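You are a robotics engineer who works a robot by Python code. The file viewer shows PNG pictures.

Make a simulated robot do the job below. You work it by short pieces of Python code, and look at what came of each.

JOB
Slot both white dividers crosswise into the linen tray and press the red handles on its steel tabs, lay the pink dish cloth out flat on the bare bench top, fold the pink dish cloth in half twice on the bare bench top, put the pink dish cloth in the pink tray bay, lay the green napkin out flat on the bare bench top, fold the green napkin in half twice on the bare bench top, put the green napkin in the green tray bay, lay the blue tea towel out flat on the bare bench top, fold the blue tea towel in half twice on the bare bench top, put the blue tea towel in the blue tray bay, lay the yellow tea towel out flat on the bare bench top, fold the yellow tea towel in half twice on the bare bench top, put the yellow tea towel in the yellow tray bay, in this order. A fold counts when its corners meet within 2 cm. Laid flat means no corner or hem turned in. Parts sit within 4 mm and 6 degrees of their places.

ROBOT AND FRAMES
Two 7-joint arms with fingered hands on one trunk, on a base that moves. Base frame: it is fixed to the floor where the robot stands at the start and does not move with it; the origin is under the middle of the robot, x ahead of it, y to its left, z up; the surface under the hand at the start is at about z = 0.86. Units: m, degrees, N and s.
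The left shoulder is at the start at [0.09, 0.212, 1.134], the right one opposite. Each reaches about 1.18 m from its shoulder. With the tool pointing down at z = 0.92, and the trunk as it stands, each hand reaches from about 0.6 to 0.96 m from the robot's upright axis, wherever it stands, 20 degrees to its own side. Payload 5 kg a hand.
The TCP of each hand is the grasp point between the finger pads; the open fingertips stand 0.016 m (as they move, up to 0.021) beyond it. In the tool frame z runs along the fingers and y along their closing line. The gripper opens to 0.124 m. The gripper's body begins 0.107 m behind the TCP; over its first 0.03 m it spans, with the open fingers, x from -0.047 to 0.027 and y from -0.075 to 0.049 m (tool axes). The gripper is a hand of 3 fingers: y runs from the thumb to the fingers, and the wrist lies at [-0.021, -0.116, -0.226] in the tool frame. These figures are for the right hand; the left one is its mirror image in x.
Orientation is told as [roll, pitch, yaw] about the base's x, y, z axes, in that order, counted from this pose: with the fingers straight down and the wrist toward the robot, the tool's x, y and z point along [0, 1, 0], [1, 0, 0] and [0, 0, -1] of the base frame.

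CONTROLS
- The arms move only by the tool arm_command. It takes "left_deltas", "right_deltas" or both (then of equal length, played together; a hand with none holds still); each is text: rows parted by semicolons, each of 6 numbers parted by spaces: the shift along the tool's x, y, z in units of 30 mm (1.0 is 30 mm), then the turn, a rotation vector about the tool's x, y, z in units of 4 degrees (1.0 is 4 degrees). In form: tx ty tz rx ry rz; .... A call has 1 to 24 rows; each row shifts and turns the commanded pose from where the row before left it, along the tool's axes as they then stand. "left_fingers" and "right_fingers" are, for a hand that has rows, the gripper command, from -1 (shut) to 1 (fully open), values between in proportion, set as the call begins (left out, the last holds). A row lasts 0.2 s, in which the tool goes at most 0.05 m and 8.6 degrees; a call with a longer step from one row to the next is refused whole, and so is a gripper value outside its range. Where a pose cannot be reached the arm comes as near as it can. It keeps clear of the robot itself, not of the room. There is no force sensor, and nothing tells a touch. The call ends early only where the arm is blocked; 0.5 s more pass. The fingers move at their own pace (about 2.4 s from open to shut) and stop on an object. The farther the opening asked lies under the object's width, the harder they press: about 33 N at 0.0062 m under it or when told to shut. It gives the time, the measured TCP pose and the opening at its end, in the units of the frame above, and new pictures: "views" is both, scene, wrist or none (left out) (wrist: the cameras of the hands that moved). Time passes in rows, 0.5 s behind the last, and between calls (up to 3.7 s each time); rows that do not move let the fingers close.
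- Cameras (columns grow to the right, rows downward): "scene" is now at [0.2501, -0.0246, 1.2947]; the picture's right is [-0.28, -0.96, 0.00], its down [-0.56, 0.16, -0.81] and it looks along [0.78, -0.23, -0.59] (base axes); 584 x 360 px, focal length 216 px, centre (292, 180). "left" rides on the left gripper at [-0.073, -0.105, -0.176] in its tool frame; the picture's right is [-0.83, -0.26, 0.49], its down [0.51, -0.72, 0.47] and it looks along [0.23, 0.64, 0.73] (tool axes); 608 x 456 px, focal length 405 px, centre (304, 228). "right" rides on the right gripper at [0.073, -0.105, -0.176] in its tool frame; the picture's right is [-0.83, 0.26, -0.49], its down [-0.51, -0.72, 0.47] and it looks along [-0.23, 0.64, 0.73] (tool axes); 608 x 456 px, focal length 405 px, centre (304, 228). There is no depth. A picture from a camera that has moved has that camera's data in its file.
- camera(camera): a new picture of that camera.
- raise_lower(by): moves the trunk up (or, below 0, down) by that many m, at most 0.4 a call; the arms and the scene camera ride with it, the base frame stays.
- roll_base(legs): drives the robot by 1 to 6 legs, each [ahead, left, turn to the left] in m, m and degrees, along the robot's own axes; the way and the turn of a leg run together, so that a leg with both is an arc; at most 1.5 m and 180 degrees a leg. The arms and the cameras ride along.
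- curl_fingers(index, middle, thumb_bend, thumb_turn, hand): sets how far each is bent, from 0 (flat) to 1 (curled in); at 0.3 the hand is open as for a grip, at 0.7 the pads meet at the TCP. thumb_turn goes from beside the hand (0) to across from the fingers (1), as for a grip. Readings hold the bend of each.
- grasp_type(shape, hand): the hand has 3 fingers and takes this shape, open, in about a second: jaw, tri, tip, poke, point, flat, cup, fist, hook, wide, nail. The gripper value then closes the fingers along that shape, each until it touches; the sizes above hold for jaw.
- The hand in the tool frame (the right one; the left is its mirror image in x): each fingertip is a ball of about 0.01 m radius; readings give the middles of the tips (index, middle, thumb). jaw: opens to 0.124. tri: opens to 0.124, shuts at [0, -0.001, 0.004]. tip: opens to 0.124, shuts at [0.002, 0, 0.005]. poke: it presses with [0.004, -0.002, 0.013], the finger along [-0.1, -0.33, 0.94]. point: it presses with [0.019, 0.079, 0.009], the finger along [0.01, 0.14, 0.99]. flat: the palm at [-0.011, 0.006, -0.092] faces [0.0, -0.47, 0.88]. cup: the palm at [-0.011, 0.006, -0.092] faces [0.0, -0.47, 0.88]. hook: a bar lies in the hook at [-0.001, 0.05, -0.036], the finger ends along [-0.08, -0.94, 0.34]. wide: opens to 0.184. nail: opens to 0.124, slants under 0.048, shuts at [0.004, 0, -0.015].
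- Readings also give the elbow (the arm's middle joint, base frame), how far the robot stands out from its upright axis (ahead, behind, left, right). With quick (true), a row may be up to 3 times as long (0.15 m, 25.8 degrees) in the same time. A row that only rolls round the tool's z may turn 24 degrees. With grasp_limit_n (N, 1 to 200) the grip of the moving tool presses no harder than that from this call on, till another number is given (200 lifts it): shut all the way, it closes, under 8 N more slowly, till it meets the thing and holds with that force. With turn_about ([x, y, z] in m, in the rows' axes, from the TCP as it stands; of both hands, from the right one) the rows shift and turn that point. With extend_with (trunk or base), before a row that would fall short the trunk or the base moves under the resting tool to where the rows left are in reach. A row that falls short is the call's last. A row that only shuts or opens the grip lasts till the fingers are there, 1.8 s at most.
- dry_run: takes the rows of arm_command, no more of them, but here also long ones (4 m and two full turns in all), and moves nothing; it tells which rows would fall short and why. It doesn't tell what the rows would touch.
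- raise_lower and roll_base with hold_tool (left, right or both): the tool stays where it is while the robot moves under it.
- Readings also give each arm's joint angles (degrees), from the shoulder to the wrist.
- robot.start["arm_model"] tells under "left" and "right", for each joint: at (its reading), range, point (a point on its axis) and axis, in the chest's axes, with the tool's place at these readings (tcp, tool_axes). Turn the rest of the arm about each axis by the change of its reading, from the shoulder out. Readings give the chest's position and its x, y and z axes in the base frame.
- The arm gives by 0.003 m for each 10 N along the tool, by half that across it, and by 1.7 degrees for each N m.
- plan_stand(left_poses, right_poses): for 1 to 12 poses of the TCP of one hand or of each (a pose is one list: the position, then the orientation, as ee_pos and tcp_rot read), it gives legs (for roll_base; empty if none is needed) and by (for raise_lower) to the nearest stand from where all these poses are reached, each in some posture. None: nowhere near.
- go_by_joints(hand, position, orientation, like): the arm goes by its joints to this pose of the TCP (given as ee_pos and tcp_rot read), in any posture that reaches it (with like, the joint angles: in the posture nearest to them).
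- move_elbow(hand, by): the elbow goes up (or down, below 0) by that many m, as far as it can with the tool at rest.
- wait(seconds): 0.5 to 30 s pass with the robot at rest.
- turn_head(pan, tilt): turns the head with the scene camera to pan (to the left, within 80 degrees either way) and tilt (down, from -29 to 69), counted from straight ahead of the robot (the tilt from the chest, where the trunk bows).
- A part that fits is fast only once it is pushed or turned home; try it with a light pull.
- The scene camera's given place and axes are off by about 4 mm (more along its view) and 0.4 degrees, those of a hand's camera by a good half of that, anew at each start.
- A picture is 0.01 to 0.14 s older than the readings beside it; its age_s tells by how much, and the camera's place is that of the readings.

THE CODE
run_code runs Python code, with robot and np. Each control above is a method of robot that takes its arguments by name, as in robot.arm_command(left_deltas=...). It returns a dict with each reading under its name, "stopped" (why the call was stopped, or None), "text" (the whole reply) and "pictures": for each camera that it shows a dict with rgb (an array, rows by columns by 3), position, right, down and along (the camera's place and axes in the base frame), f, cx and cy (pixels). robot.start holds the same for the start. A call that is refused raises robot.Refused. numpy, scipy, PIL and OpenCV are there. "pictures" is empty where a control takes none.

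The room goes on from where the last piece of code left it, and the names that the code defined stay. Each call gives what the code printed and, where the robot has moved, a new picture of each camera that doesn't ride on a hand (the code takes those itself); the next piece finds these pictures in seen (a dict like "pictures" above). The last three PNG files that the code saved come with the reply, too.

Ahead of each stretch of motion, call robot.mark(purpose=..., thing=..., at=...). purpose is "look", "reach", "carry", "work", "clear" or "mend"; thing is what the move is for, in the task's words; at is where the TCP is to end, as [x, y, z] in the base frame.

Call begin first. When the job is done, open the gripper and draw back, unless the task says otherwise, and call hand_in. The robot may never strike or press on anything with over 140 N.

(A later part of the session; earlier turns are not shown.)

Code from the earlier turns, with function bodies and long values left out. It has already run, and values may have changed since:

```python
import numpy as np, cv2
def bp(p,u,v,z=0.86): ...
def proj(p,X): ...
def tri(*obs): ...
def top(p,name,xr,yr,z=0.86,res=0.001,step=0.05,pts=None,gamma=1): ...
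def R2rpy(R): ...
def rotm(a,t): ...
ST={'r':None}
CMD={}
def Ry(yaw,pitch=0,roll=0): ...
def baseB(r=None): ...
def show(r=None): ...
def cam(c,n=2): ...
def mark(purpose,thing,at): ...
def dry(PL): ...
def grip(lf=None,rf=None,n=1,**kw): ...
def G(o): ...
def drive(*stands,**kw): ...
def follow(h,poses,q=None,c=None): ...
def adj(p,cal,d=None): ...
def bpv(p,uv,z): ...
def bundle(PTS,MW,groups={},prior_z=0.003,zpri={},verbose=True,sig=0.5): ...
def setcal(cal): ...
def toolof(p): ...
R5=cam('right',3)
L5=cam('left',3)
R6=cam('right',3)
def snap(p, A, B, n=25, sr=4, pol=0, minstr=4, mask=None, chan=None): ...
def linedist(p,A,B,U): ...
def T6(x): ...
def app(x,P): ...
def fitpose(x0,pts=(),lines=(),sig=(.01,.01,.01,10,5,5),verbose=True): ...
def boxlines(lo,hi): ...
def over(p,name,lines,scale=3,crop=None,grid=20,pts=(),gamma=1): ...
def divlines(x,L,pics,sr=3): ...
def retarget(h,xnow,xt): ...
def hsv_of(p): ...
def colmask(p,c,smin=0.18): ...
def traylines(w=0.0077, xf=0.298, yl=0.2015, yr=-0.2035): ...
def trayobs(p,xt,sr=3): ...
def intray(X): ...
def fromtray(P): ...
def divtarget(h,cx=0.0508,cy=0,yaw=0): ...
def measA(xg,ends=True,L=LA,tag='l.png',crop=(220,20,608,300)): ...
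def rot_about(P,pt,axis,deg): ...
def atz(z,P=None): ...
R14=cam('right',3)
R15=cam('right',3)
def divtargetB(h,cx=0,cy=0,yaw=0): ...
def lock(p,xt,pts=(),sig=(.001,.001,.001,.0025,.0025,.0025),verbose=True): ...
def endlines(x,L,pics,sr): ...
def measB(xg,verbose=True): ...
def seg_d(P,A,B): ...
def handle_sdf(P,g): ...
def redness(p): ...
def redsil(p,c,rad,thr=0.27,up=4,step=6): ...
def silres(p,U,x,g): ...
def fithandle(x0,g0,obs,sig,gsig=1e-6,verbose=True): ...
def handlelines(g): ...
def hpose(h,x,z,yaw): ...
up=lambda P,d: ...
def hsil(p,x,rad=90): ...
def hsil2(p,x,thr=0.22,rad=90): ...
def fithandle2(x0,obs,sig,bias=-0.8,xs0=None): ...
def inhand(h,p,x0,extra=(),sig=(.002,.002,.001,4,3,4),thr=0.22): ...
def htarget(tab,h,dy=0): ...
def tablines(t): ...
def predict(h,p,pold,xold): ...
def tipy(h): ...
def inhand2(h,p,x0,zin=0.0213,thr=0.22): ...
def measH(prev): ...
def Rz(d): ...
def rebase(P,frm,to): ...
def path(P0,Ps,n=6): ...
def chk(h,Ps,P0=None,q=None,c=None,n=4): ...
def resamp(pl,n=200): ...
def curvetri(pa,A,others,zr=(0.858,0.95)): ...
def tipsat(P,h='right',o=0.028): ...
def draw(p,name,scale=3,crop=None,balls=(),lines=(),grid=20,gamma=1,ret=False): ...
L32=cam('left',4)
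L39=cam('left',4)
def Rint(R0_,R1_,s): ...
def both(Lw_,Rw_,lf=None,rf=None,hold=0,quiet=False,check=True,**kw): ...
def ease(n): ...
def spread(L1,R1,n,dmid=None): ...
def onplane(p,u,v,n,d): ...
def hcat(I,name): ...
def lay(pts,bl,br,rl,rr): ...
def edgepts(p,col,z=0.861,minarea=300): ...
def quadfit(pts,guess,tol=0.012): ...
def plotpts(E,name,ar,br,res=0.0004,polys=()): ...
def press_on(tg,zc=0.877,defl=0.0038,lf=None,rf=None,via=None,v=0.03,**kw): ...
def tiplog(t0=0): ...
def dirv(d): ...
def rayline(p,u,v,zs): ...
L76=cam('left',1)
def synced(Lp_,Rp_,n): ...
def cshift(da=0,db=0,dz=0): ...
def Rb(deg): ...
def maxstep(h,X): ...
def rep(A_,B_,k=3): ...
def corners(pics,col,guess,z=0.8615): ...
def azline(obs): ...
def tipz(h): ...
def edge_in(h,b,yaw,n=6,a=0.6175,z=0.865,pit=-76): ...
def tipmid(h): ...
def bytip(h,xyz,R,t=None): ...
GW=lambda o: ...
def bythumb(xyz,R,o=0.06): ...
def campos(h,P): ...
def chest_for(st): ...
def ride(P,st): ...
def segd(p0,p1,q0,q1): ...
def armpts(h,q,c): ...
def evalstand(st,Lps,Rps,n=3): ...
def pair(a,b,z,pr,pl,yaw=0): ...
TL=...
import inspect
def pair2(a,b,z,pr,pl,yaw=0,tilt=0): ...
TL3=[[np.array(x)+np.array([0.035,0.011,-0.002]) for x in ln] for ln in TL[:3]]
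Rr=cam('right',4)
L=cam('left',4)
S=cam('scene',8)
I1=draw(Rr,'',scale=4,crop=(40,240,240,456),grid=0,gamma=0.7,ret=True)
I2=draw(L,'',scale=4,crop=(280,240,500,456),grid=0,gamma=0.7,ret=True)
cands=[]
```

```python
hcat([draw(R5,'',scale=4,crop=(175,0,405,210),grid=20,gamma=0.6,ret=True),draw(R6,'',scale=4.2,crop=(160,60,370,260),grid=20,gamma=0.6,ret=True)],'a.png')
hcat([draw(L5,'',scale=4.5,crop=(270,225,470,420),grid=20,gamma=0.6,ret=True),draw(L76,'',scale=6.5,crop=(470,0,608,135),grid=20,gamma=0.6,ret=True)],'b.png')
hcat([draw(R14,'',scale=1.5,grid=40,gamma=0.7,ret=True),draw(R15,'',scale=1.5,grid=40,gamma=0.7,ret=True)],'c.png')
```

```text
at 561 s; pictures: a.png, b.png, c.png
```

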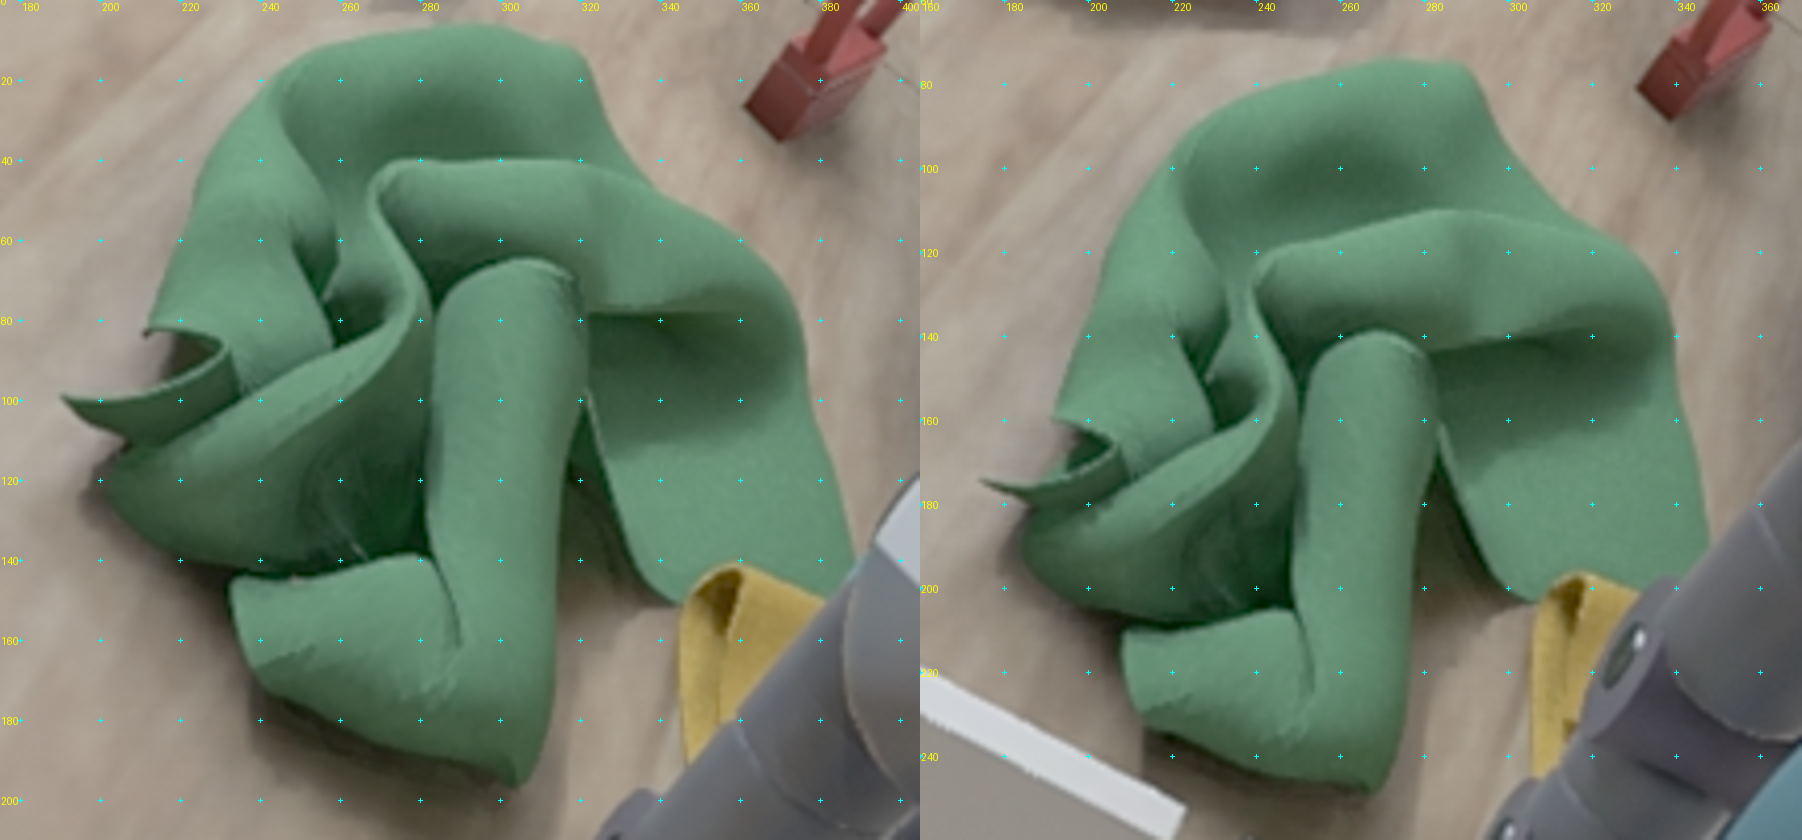

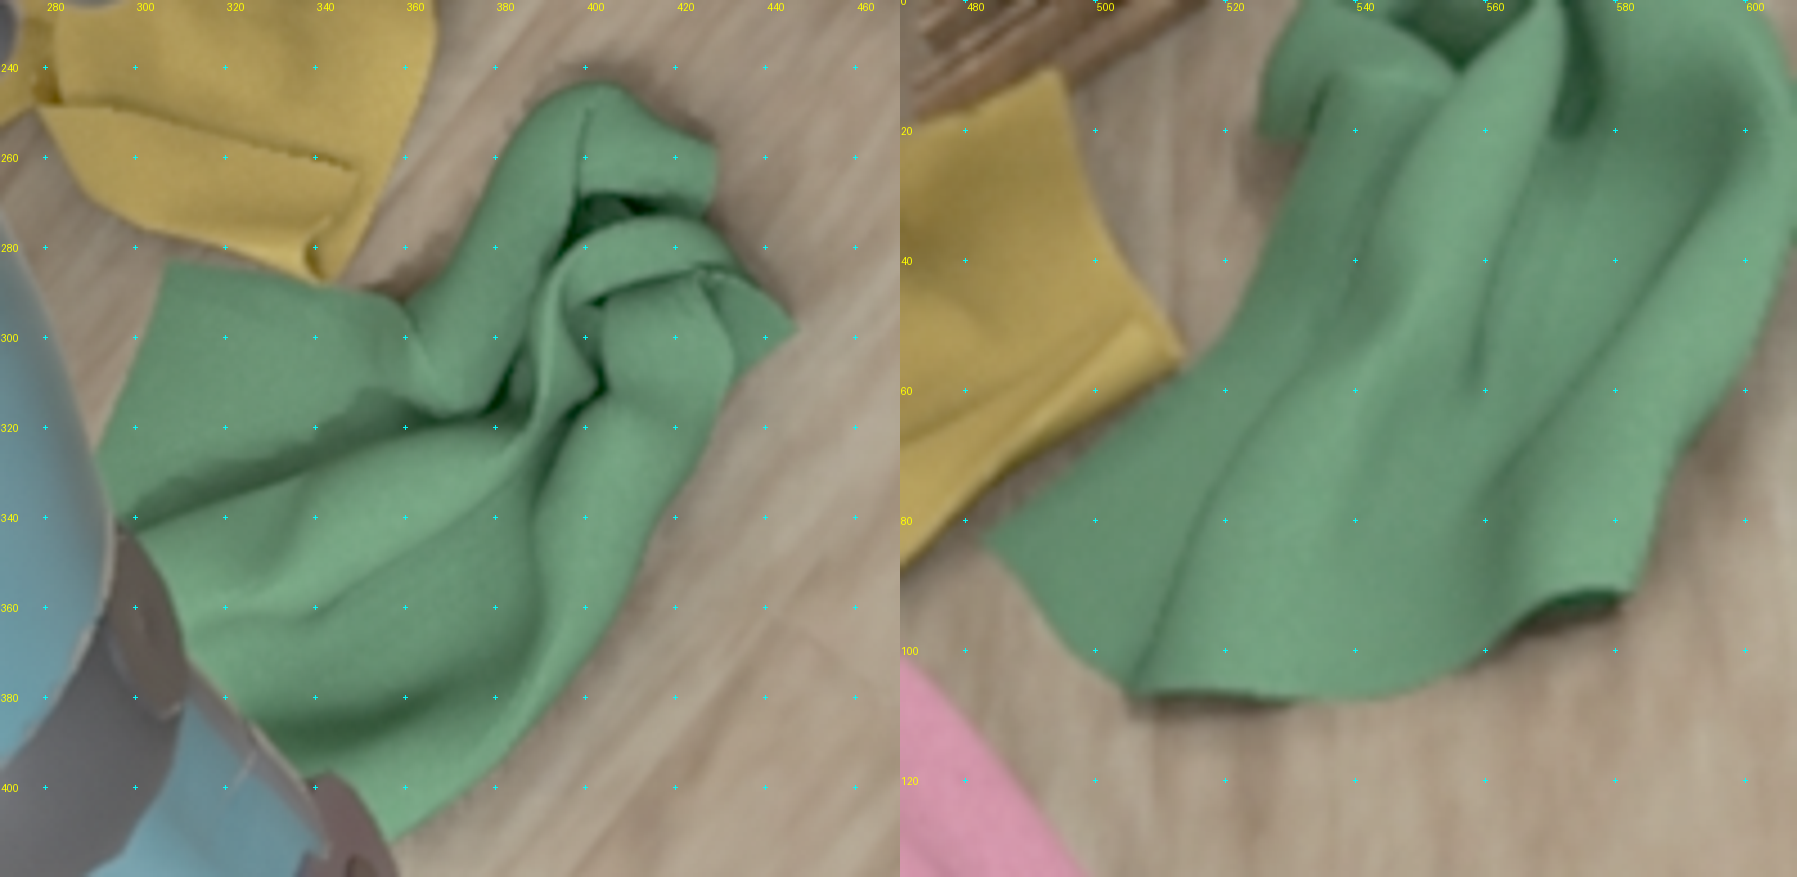

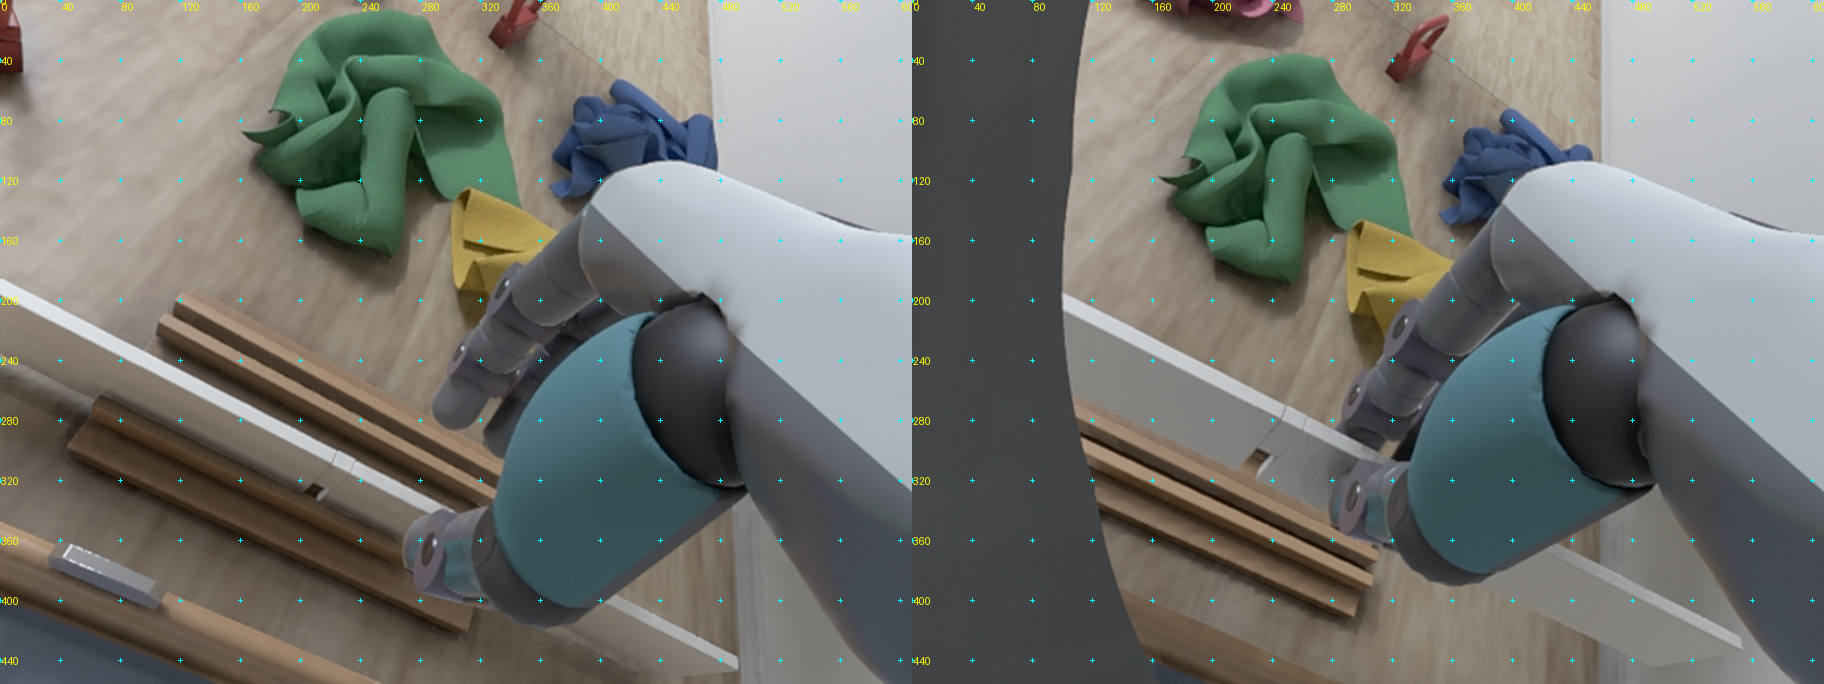

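```python
print('tip',tri((L5,447.5,298),(R5,190,99),(R6,174,174)))
topR5=[(190,99),(198,100.5),(207,100.5),(215,98.5),(224,94.5),(231,89),(229,84),(220,82),(212,82)]
topL5=[(447.5,298),(441,292),(434,287.5),(428,284.5),(425,284),(426,289),(430,296),(432,303),(431,310),(428,318)]
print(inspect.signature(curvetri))
try:
    print(np.round(np.array([x for x in curvetri(R5,topR5,[(L5,topL5)],(0.86,0.95))],dtype=object).tolist(),3))
except Exception as e:
    print(e); print(curvetri(R5,topR5,[(L5,topL5)],(0.86,0.95)))
print('low hem', curvetri(R5,[(196,105),(202,108),(207,111)],[(L5,[(447.5,298),(440,303),(433,308)])],(0.86,0.95)))
hcat([draw(R5,'',scale=9,crop=(180,60,270,140),grid=10,gamma=0.6,ret=True),draw(L5,'',scale=9,crop=(380,250,460,330),grid=10,gamma=0.6,ret=True)],'a.png')
hcat([draw(L32,'',scale=9,crop=(320,0,410,70),grid=10,gamma=0.6,ret=True),draw(S,'',scale=14,crop=(110,203,155,248),grid=10,gamma=0.6,ret=True)],'b.png')
```

```text
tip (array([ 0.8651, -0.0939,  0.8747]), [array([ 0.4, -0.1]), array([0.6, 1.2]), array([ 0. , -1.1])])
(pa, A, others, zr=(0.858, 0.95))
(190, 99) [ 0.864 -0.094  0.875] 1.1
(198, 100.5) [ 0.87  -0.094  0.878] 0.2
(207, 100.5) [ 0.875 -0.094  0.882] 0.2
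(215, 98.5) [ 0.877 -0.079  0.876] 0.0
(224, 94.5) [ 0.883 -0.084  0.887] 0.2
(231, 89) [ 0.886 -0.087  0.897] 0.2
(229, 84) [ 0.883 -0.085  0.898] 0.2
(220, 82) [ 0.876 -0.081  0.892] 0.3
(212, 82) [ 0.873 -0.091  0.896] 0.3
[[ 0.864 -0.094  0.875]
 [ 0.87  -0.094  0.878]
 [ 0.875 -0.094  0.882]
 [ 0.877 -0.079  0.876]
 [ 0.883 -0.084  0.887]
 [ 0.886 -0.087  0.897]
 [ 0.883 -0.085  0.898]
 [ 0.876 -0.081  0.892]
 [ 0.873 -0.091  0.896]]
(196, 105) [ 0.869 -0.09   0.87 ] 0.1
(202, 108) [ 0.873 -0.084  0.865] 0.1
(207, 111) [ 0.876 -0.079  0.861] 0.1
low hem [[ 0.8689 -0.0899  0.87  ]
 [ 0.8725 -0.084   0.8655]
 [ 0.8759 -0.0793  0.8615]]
at 561 s; pictures: a.png, b.png
```

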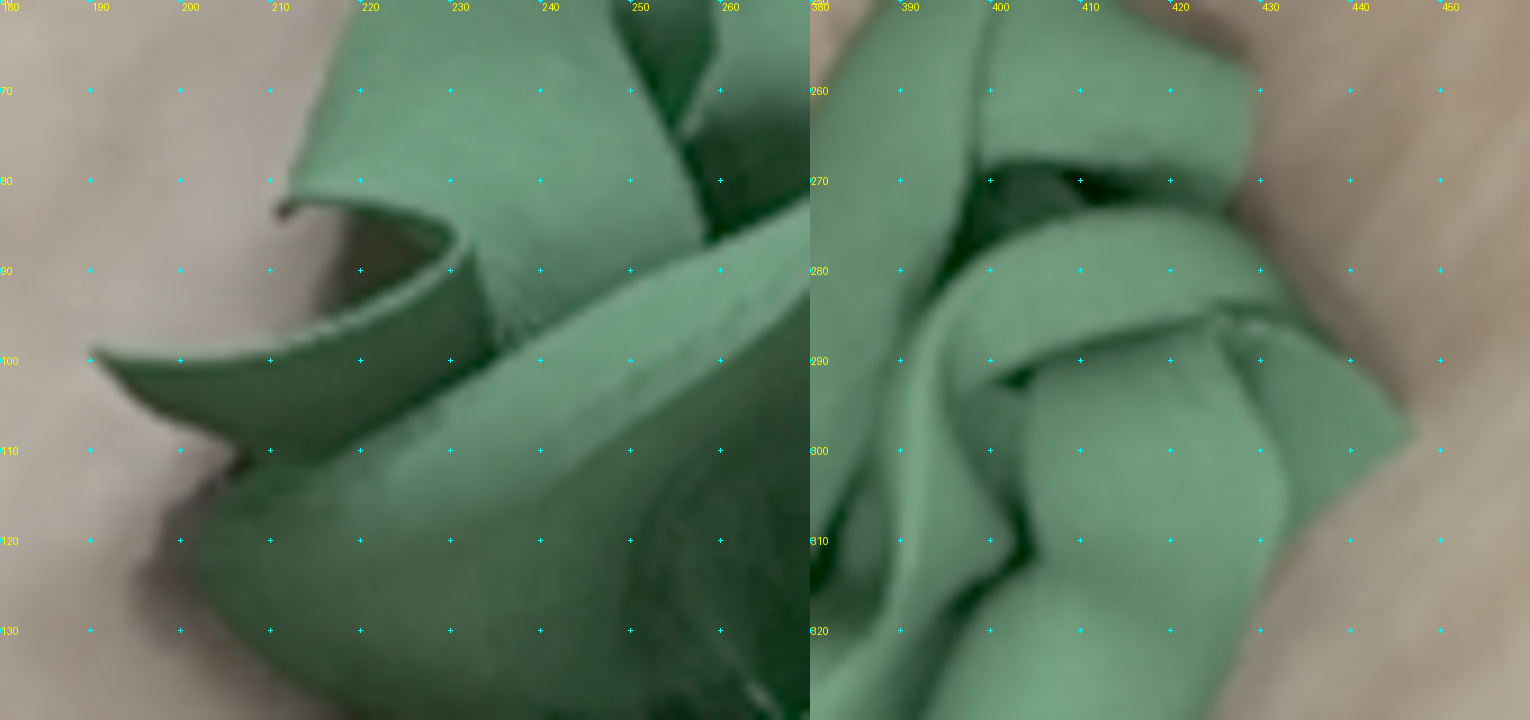

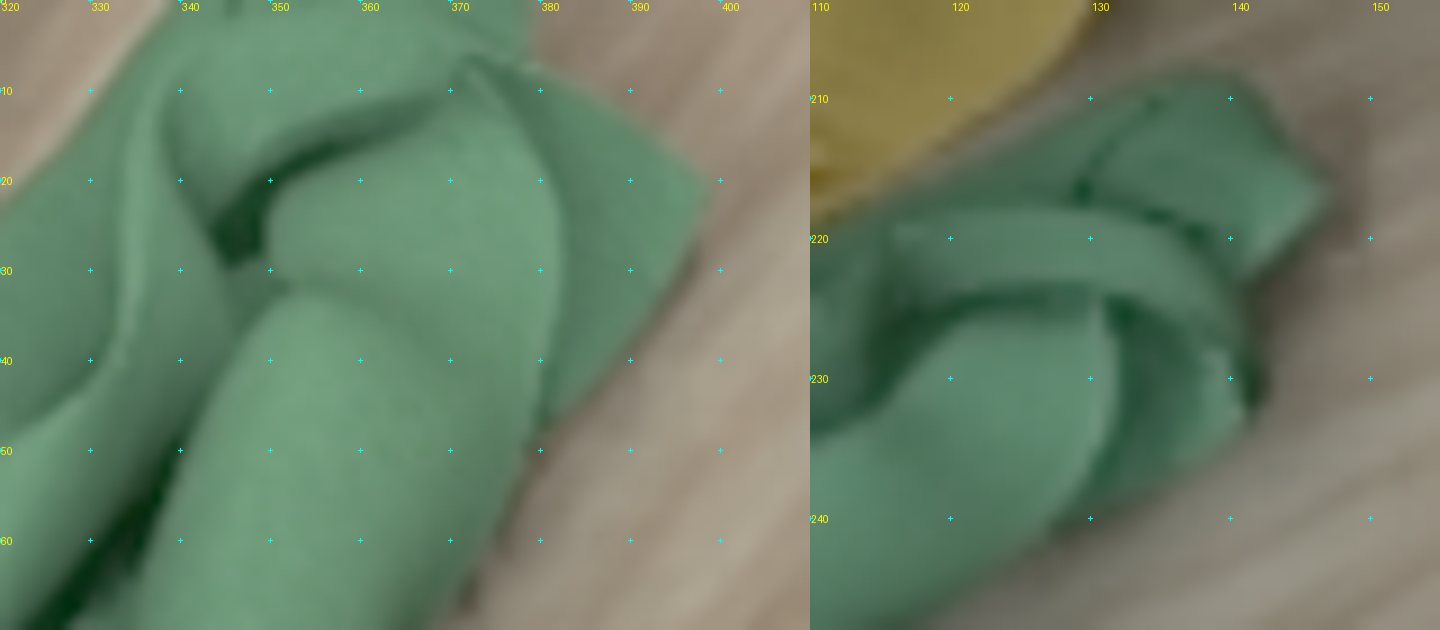

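```python
r=ST['r']; print({k:v for k,v in r.items() if k not in('pictures','text') and ('out' in k or 'ahead' in k or 'reach' in k)})
print([k for k in r])
print('A',np.round(bp(L5,307,283.3,0.862),4),np.round(bp(L76,483,83.5,0.862),4),np.round(bp(S,84,219.5,0.862),4))
print('A->D',np.round(bp(L5,330,286,0.862),4),np.round(bp(L5,352,290.5,0.862),4))
print('A->B',np.round(bp(L5,299,309,0.862),4),np.round(bp(L5,291.5,326,0.862),4),np.round(bp(L76,497,100,0.862),4))
print('ridge foot',np.round(bp(L5,297,338,0.862),4),np.round(bp(L5,330,325,0.862),4),np.round(bp(L5,355,313,0.862),4))
```

```text
{"right joints allow a turn about the tool's z of": [100.0, -20.0], 'stands out': [1.072, 0.289, 0.443, 0.485]}
['stopped', 'text', 'clock', 'left_ee_pos', 'left_tcp_rot', 'left_opening', 'left_shape', 'left_bend', 'left_fingertips', 'left_joint angles', 'left_elbow', 'right_ee_pos', 'right_tcp_rot', 'right_opening', 'right_shape', 'right_bend', 'right_fingertips', 'right_joint angles', 'right_elbow', "right joints allow a turn about the tool's z of", 'trunk travel left (down, up)', 'robot x, y, heading', 'stands out', 'chest position', 'chest axes', 'head pan, tilt', 'pictures']
A [1.0481 0.0047 0.862 ] [1.0449 0.0035 0.862 ] [1.0467 0.0147 0.862 ]
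A->D [ 1.0132 -0.0145  0.862 ] [ 0.9802 -0.0296  0.862 ]
A->B [1.0293 0.04   0.862 ] [1.0203 0.0648 0.862 ] [1.0169 0.0655 0.862 ]
ridge foot [1.     0.0705 0.862 ] [0.9724 0.0256 0.862 ] [ 0.9545 -0.0089  0.862 ]
at 561 s; pictures: none, as the robot has not moved
```

```python
def unride(P,st):
    b=baseB(); Rr_=rotm(np.array([0,0,1.]),np.radians(b[2]-st[2])); return (Rr_@(P[0]-np.array([st[0],st[1],0]))+np.array([b[0],b[1],0]),Rr_@P[1])
stP=(0.17,0.20,0)
RT=(np.array([0.975,0.005,1.05]),Ry(26,-5,0)); LT=(np.array([0.87,0.49,1.10]),Ry(-10,-5,-55))
R0=unride(RT,stP); L0=unride(LT,stP)
print(np.round(R0[0],3),np.round(R2rpy(R0[1])),np.round(L0[0],3),np.round(R2rpy(L0[1])))
Lm=(np.array([0.85,-0.40,1.06]),Rint(CMD['left'][1],L0[1],0.3)); Rm_=(np.array([0.83,-0.61,1.045]),Rint(CMD['right'][1],R0[1],0.3))
A,_=synced([Lm,L0],None,14); _,B=synced(None,[Rm_,R0],14)
rep(A,B)
c=chest_for(stP)
qR=follow('right',B)[-1][0]
o=follow('right',path(RT,[(np.array([1.007,0.017,0.875]),Ry(26,0,0))],4),qR,c); print([ (np.round(x[0]).astype(int).tolist(),round(x[1],4)) for x in o])
```

```text
[ 0.743 -0.518  1.05 ] [ 0. -5. -2.] [ 0.88  -0.041  1.1  ] [-55.  -5. -38.]
left step (np.float64(0.045), np.float64(3.5)) [[118, 25, -80, 93, 52, -61, 118], [119, 37, -77, 102, 59, -56, 108], [119, 52, -74, 109, 74, -48, 89], [115, 67, -69, 111, 99, -41, 58], [108, 77, -63, 108, 123, -43, 28], [106, 79, -62, 107, 128, -44, 22]] e 0.0001
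right step (np.float64(0.017), np.float64(1.9)) [[122, 28, -66, 50, 81, -84, -9], [121, 34, -65, 63, 81, -83, -2], [119, 41, -63, 78, 79, -80, 7], [117, 47, -62, 93, 77, -77, 16], [115, 51, -62, 103, 73, -74, 23], [114, 52, -62, 105, 72, -73, 24]] e 0.0002
[([111, 52, -63, 104, 70, -71, 24], np.float64(0.0)), ([109, 51, -65, 103, 68, -69, 24], np.float64(0.0)), ([107, 50, -66, 101, 66, -67, 23], np.float64(0.0)), ([104, 48, -68, 98, 65, -65, 23], np.float64(0.0))]
at 561 s; pictures: none, as the robot has not moved
```

```python
mark('clear','pink dish cloth',R0[0])
both(A,B,rf=G(0.036),lf=GW(0.04),quiet=True)
mark('reach','green napkin',[1.007,0.017,0.875])
drive(stP)
show()
S=cam('scene',4); L=cam('left'); Rr=cam('right',3)
draw(S,'s.png',scale=2.5,lines=TL3+[TL[3]],grid=0)
draw(Rr,'r.png',scale=2,grid=20,balls=[(1.047,0.009,0.862,0.003)])
```

```text
t 566.5 stopped: None base [ 0.1649  0.1933 -0.6   ] chest z 1.1471
  left [0.8709 0.475  1.0995] [-55.2  -5.1 -10.9] open 0.04 elb [0.39 0.86 1.11] q [104  79 -60 107 128 -45  22] err [0. 0. 0.]
  right [ 0.968  -0.0107  1.0493] [-0.1 -5.  25.3] open 0.0358 elb [ 0.57 -0.38  1.1 ] q [115  52 -62 105  72 -73  25] err [0. 0. 0.]
t 566.5 stopped: None base [ 0.1649  0.1933 -0.6   ] chest z 1.1471
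  left [0.8709 0.475  1.0995] [-55.2  -5.1 -10.9] open 0.04 elb [0.39 0.86 1.11] q [104  79 -60 107 128 -45  22] err [0. 0. 0.]
  right [ 0.968  -0.0107  1.0493] [-0.1 -5.  25.3] open 0.0358 elb [ 0.57 -0.38  1.1 ] q [115  52 -62 105  72 -73  25] err [0. 0. 0.]
at 566 s; pictures: scene, s.png, r.png
```

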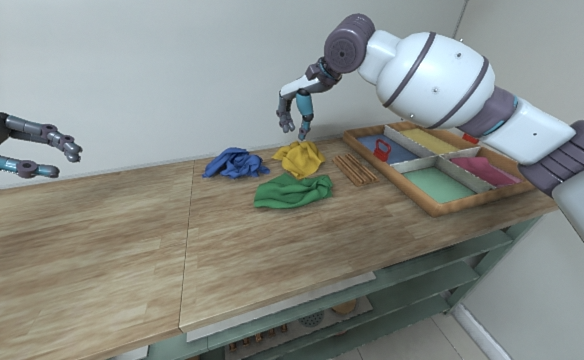

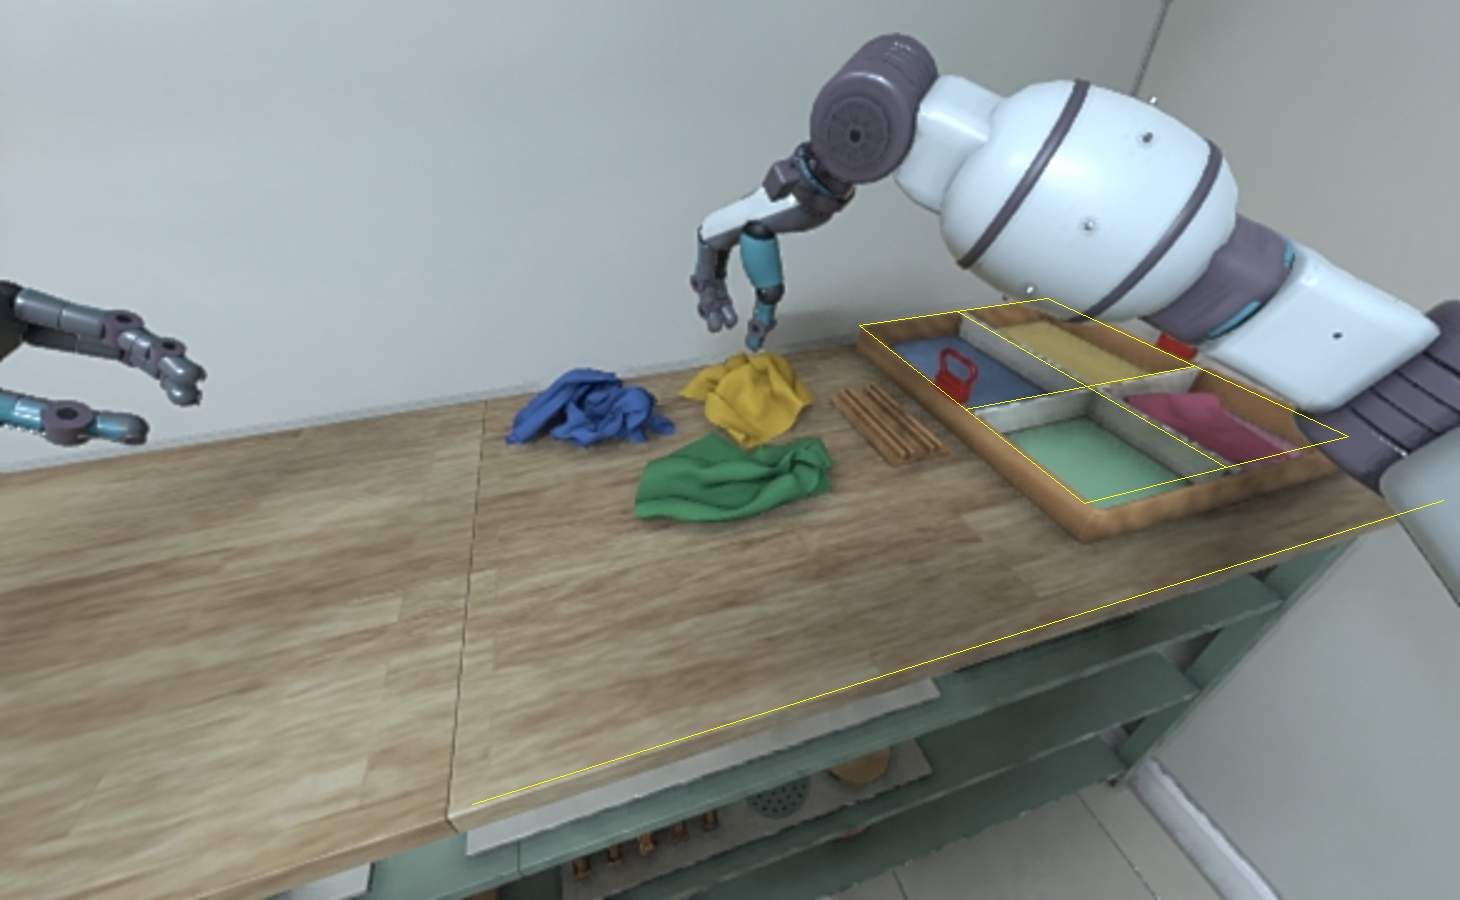

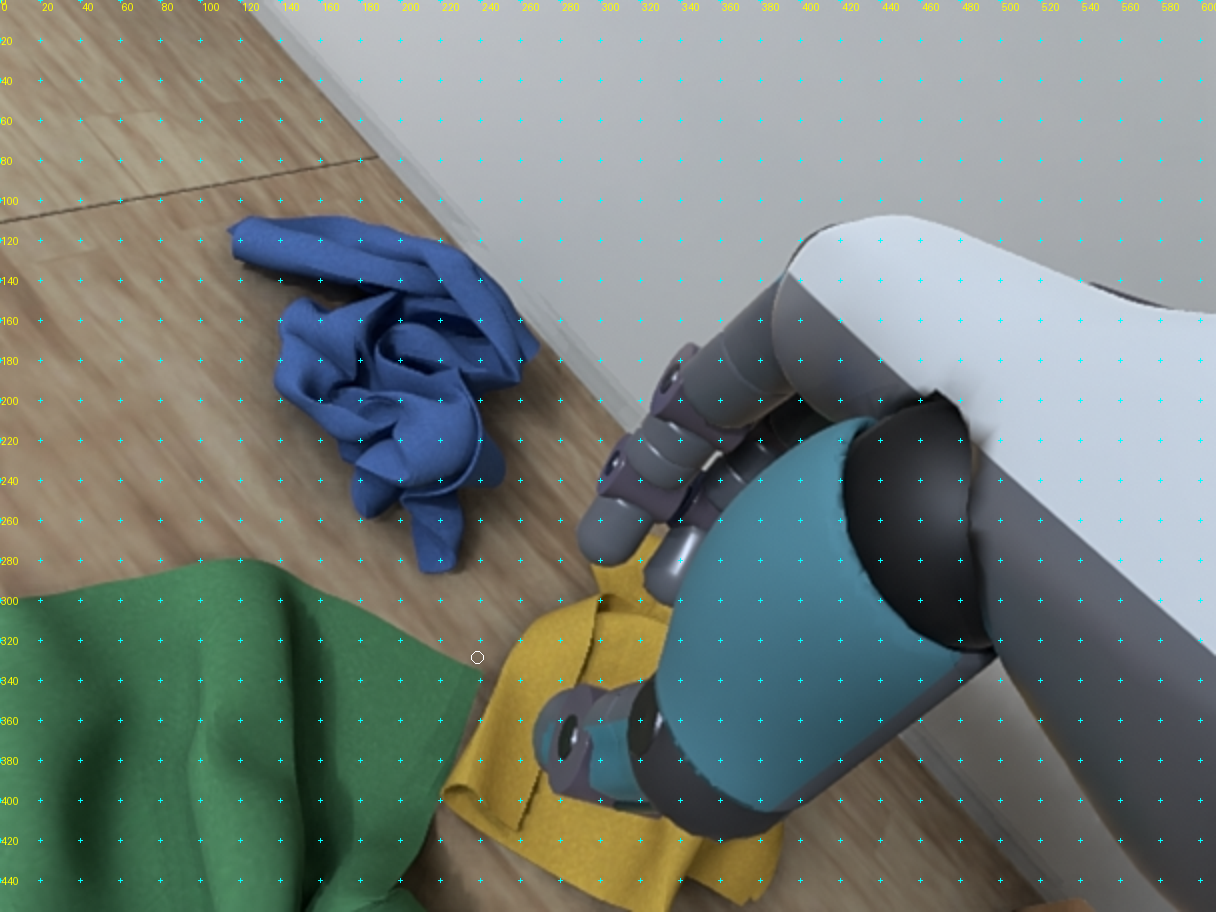

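```python
S140,R140=S,Rr
A_=bp(Rr,239,334,0.862); B_=bp(Rr,170,299,0.862); D_=bp(Rr,222,384,0.862)
print(np.round(A_,4),np.round(B_,4),np.round(D_,4))
uB=(B_-A_)/np.linalg.norm(B_-A_); uD=(D_-A_)/np.linalg.norm(D_-A_); print(uB,uD,np.degrees(np.arccos(uB@uD)))
yaw=np.degrees(np.arctan2(-uD[1],-uD[0])); print(yaw)
pc=A_+0.026*uB+0.034*uD; print(np.round(pc,4))
Pp=(np.r_[pc[:2],0.877],Ry(yaw,0,0))
T=tipsat(Pp,'right',0.036); print(np.round(T,4))
draw(Rr,'r.png',scale=5,crop=(100,260,340,456),grid=20,gamma=0.7,balls=[np.r_[t[:2],0.862,0.004] for t in T])
print('edge',[np.round(bp(S,u/2.5,v/2.5,0.86),3) for u,v in [(449,818),(930,665),(1345,533)]])
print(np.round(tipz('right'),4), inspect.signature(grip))
```

```text
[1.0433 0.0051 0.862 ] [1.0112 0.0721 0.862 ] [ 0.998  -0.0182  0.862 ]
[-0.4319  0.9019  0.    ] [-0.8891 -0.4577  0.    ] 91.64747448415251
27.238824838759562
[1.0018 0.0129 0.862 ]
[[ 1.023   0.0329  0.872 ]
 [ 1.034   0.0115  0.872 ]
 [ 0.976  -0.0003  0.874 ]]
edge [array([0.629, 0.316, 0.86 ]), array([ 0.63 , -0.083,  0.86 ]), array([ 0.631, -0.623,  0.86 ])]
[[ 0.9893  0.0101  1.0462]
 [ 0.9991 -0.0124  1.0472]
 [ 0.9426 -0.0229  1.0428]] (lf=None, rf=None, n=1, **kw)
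at 566 s; pictures: r.png
```

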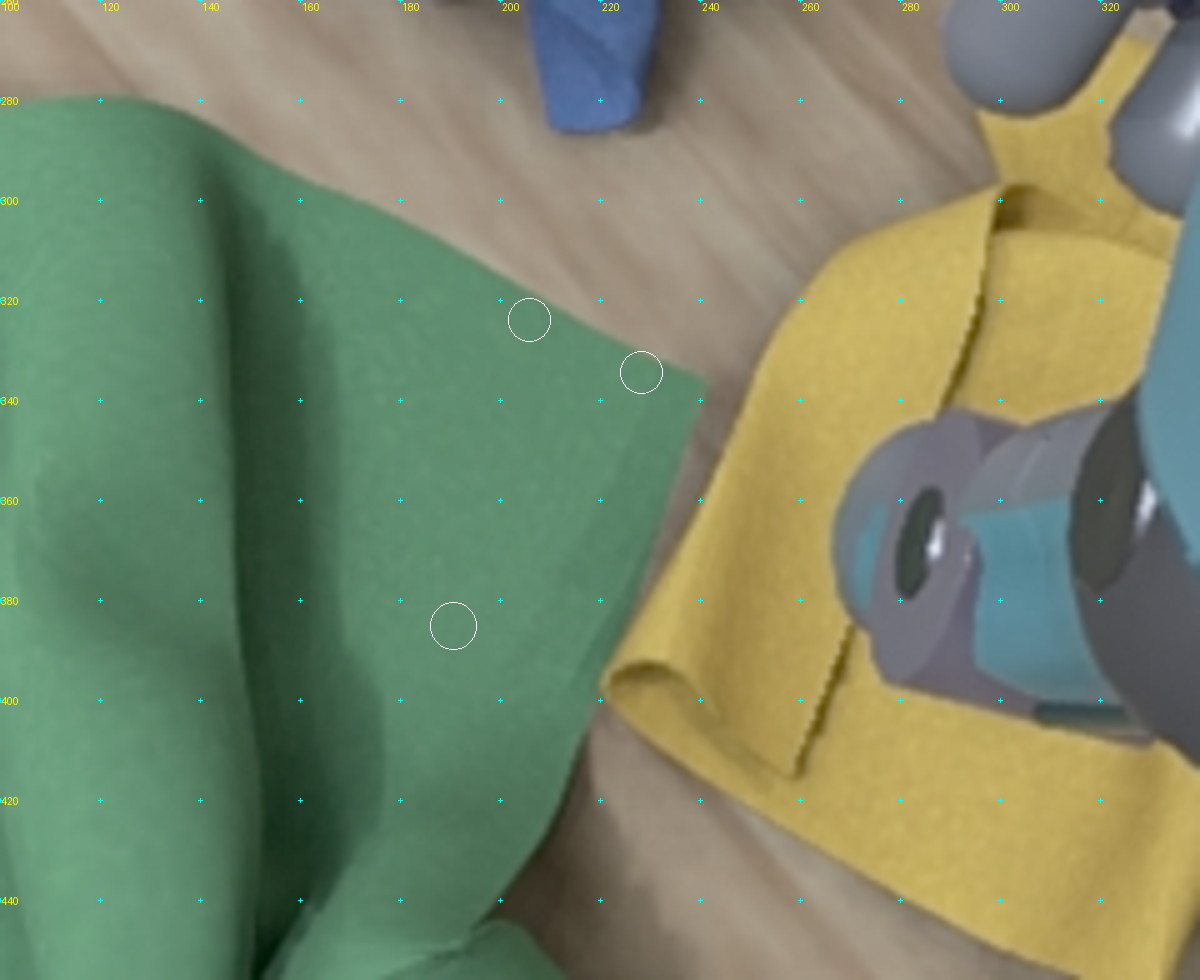

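```python
pc=A_+0.028*uB+0.035*uD
mark('reach','green napkin',[pc[0],pc[1],0.874])
ok=press_on({'right':(pc,Ry(27,-1,0))})
print(np.round(tipz('right'),4))
Rr=cam('right'); I1=draw(Rr,'',scale=2.5,crop=(120,180,480,456),grid=0,gamma=0.7,ret=True)
grip(rf=-1,n=1,grasp_limit_n=7.5)
print(np.round(tipz('right'),4))
Rr=cam('right'); I2=draw(Rr,'',scale=2.5,crop=(120,180,480,456),grid=0,gamma=0.7,ret=True)
hcat([I1,I2],'w.png')
```

```text
right free err [ 2.4 -1.   2.2] rpy [-0.1 -1.1 26.9]
t 569.4 stopped: None base [ 0.1649  0.1934 -0.6   ] chest z 1.1483
  left [0.8712 0.4737 1.1003] [-55.   -5.2 -10.8] open 0.04 elb [0.39 0.86 1.11] q [104  79 -60 107 128 -45  22] err [ 0.2 -1.3  0.8]
  right [0.9994 0.0144 0.8761] [-0.  -1.  26.9] open 0.0357 elb [ 0.58 -0.36  1.04] q [105  48 -68  99  65 -64  23] err [ 0.8 -0.5  4.4]
[[1.0199 0.0356 0.8711]
 [1.0304 0.0135 0.8721]
 [0.9745 0.0022 0.8714]]
t 571.6 stopped: None base [ 0.1649  0.1934 -0.6   ] chest z 1.1483
  left [0.8708 0.4737 1.1008] [-55.   -5.2 -10.9] open 0.04 elb [0.39 0.86 1.11] q [104  79 -60 107 128 -45  22] err [-0.2 -1.3  1.3]
  right [0.9991 0.0138 0.8773] [-0.  -1.  26.9] open 0.0001 elb [ 0.58 -0.36  1.04] q [105  48 -68  99  65 -64  23] err [ 0.4 -1.1  5.6]
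[[0.9996 0.0239 0.8713]
 [1.008  0.0015 0.8716]
 [0.9902 0.0097 0.8721]]
at 573 s; pictures: scene, w.png
```

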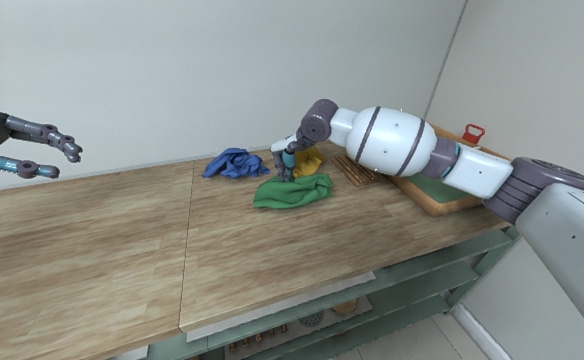

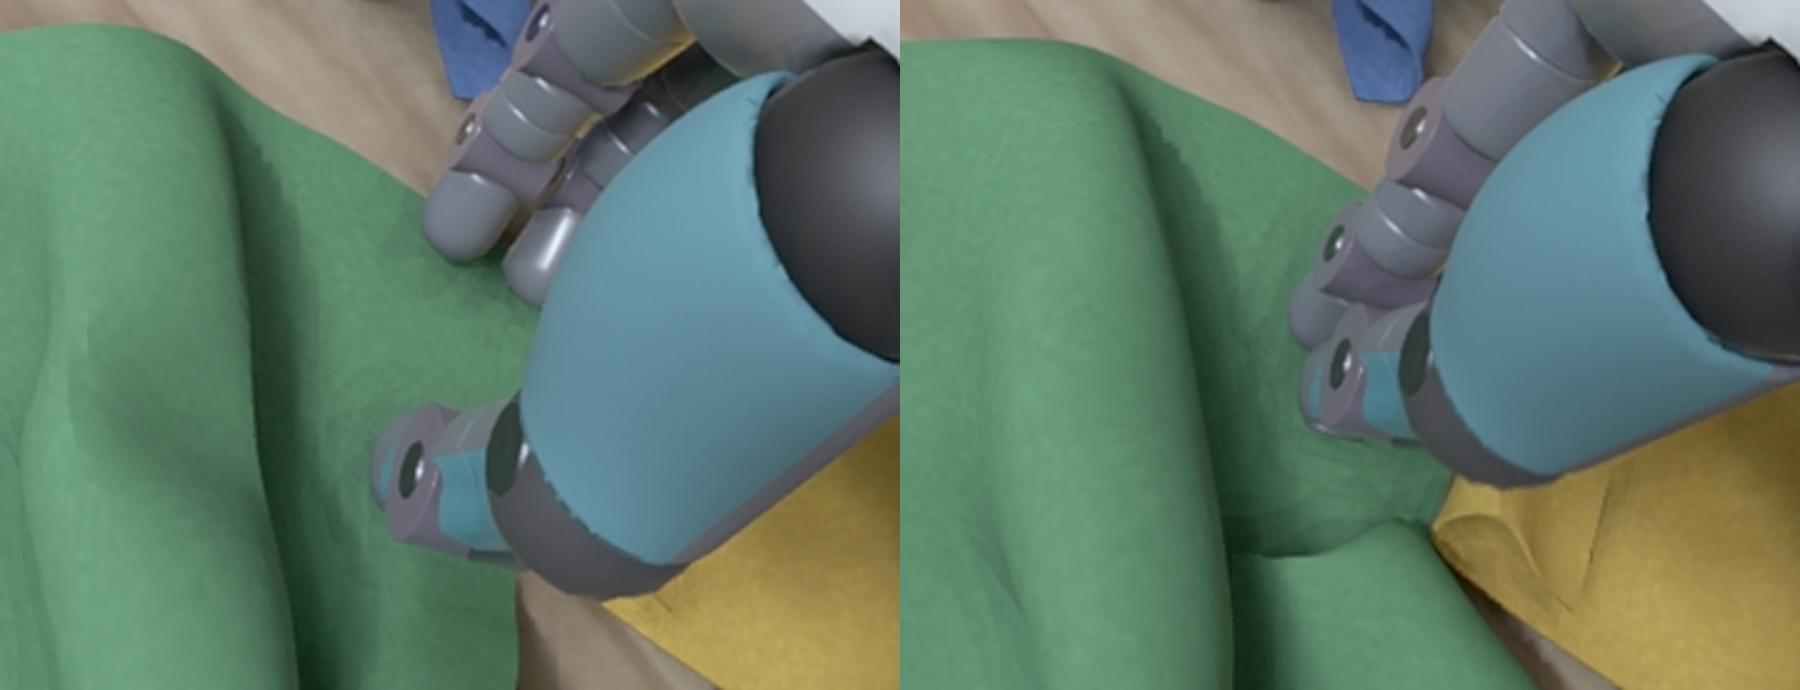

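```python
mark('mend','green napkin',[1.02,0.025,0.874])
p,Rq=CMD['right']
yv=Rq[:,1]
B=[(p+np.array([0,0,dz])+yv*dy,Rq) for dz,dy in [(0.012,0.0),(0.028,0.004),(0.038,0.010),(0.042,0.015),(0.042,0.018)]]
both(None,B,rf=G(0.05),grasp_limit_n=12)
Rr=cam('right',3); S=cam('scene',3)
draw(Rr,'r.png',scale=3.5,crop=(120,140,480,456),grid=20,gamma=0.7)
draw(S,'s.png',scale=9,crop=(230,120,350,215),grid=20,gamma=0.7)
```

```text
t 574.7 stopped: None base [ 0.1649  0.1934 -0.6   ] chest z 1.1482
  left [0.8714 0.4737 1.1005] [-55.   -5.2 -10.9] open 0.04 elb [0.39 0.86 1.11] q [104  79 -60 107 128 -45  22] err [ 0.5 -1.3  1. ]
  right [1.0153 0.0233 0.9151] [ 0.1 -1.  26.9] open 0.0497 elb [ 0.6  -0.34  1.05] q [107  46 -67  97  66 -67  22] err [0.6 0.2 1.1]
at 575 s; pictures: scene, r.png, s.png
```

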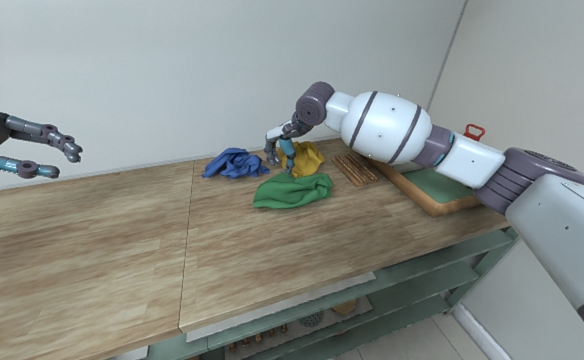

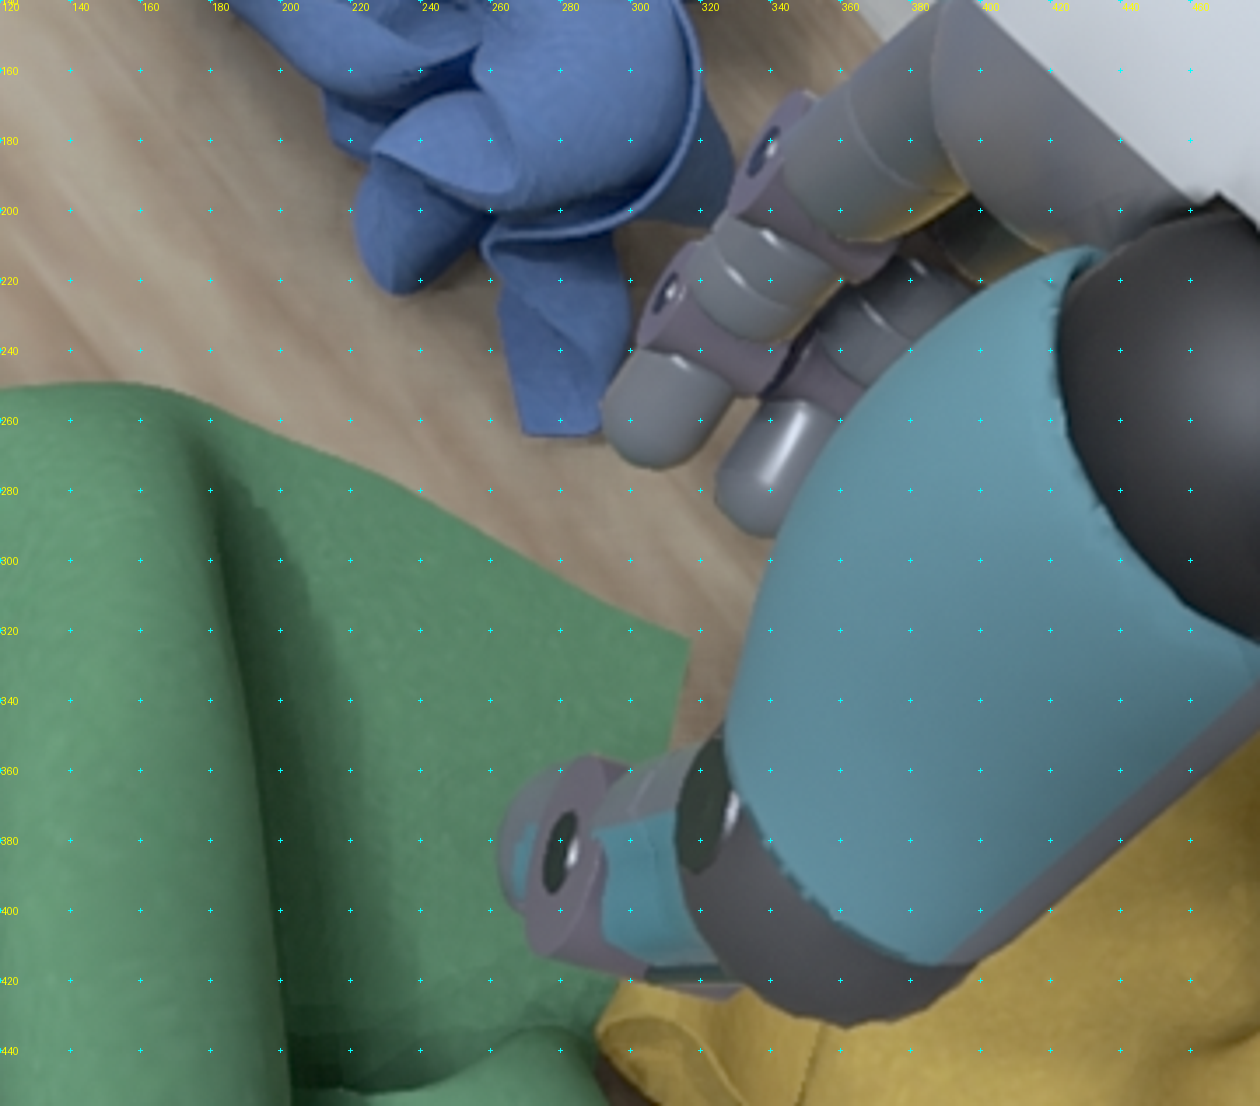

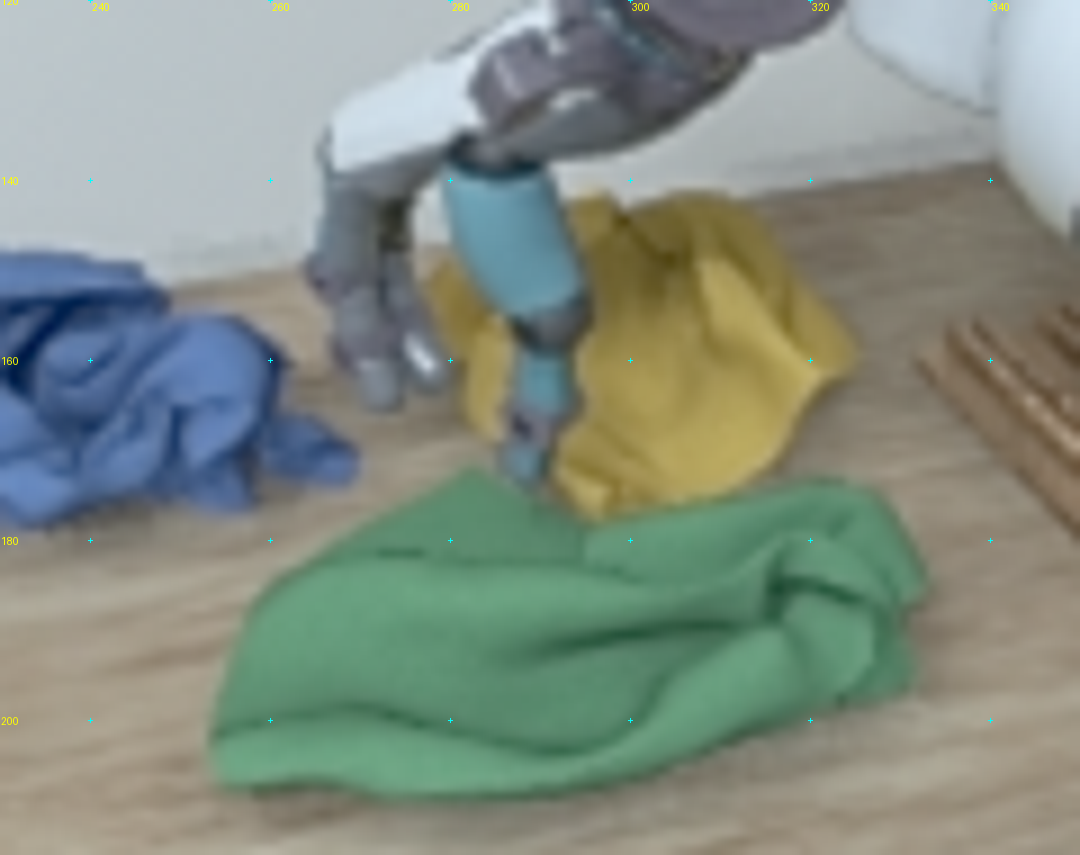

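```python
A_=bp(Rr,317,322.5,0.862); B_=bp(Rr,230,276,0.862); D_=bp(Rr,311,355,0.862)
print(np.round(A_,4),np.round(B_,4),np.round(D_,4),np.round(bp(Rr,285,310,0.862),4))
print('ridge foot',[np.round(bp(Rr,u,v,0.862),4) for u,v in [(180,290),(195,360),(202,440)]])
print('blue',np.round(bp(Rr,280,264,0.865),4),'yellow',np.round(bp(Rr,291,433,0.88),4))
uB=(B_-A_)/np.linalg.norm(B_-A_); uD=np.array([-uB[1],uB[0],0]); print(uB,uD)
print(np.round(tipz('right'),4), ST['r']['right_fingertips'], ST['r']['right_bend'])
```

```text
[1.0543 0.0092 0.862 ] [1.0229 0.0692 0.862 ] [ 1.0343 -0.003   0.862 ] [1.04   0.0298 0.862 ]
ridge foot [array([0.9904, 0.0788, 0.862 ]), array([0.9728, 0.0411, 0.862 ]), array([0.9515, 0.0073, 0.862 ])]
blue [1.0584 0.0563 0.865 ] yellow [ 0.983 -0.02   0.88 ]
[-0.4643  0.8857  0.    ] [-0.8857 -0.4643  0.    ]
[[1.043  0.0464 0.9118]
 [1.0519 0.0253 0.9106]
 [0.9829 0.0076 0.9119]] [[0.0081, 0.0351, 0.0039], [-0.0148, 0.0335, 0.0051], [0.0007, -0.036, 0.0026]] [0.54, 0.54, 0.55, 1.0]
at 575 s; pictures: none, as the robot has not moved
```

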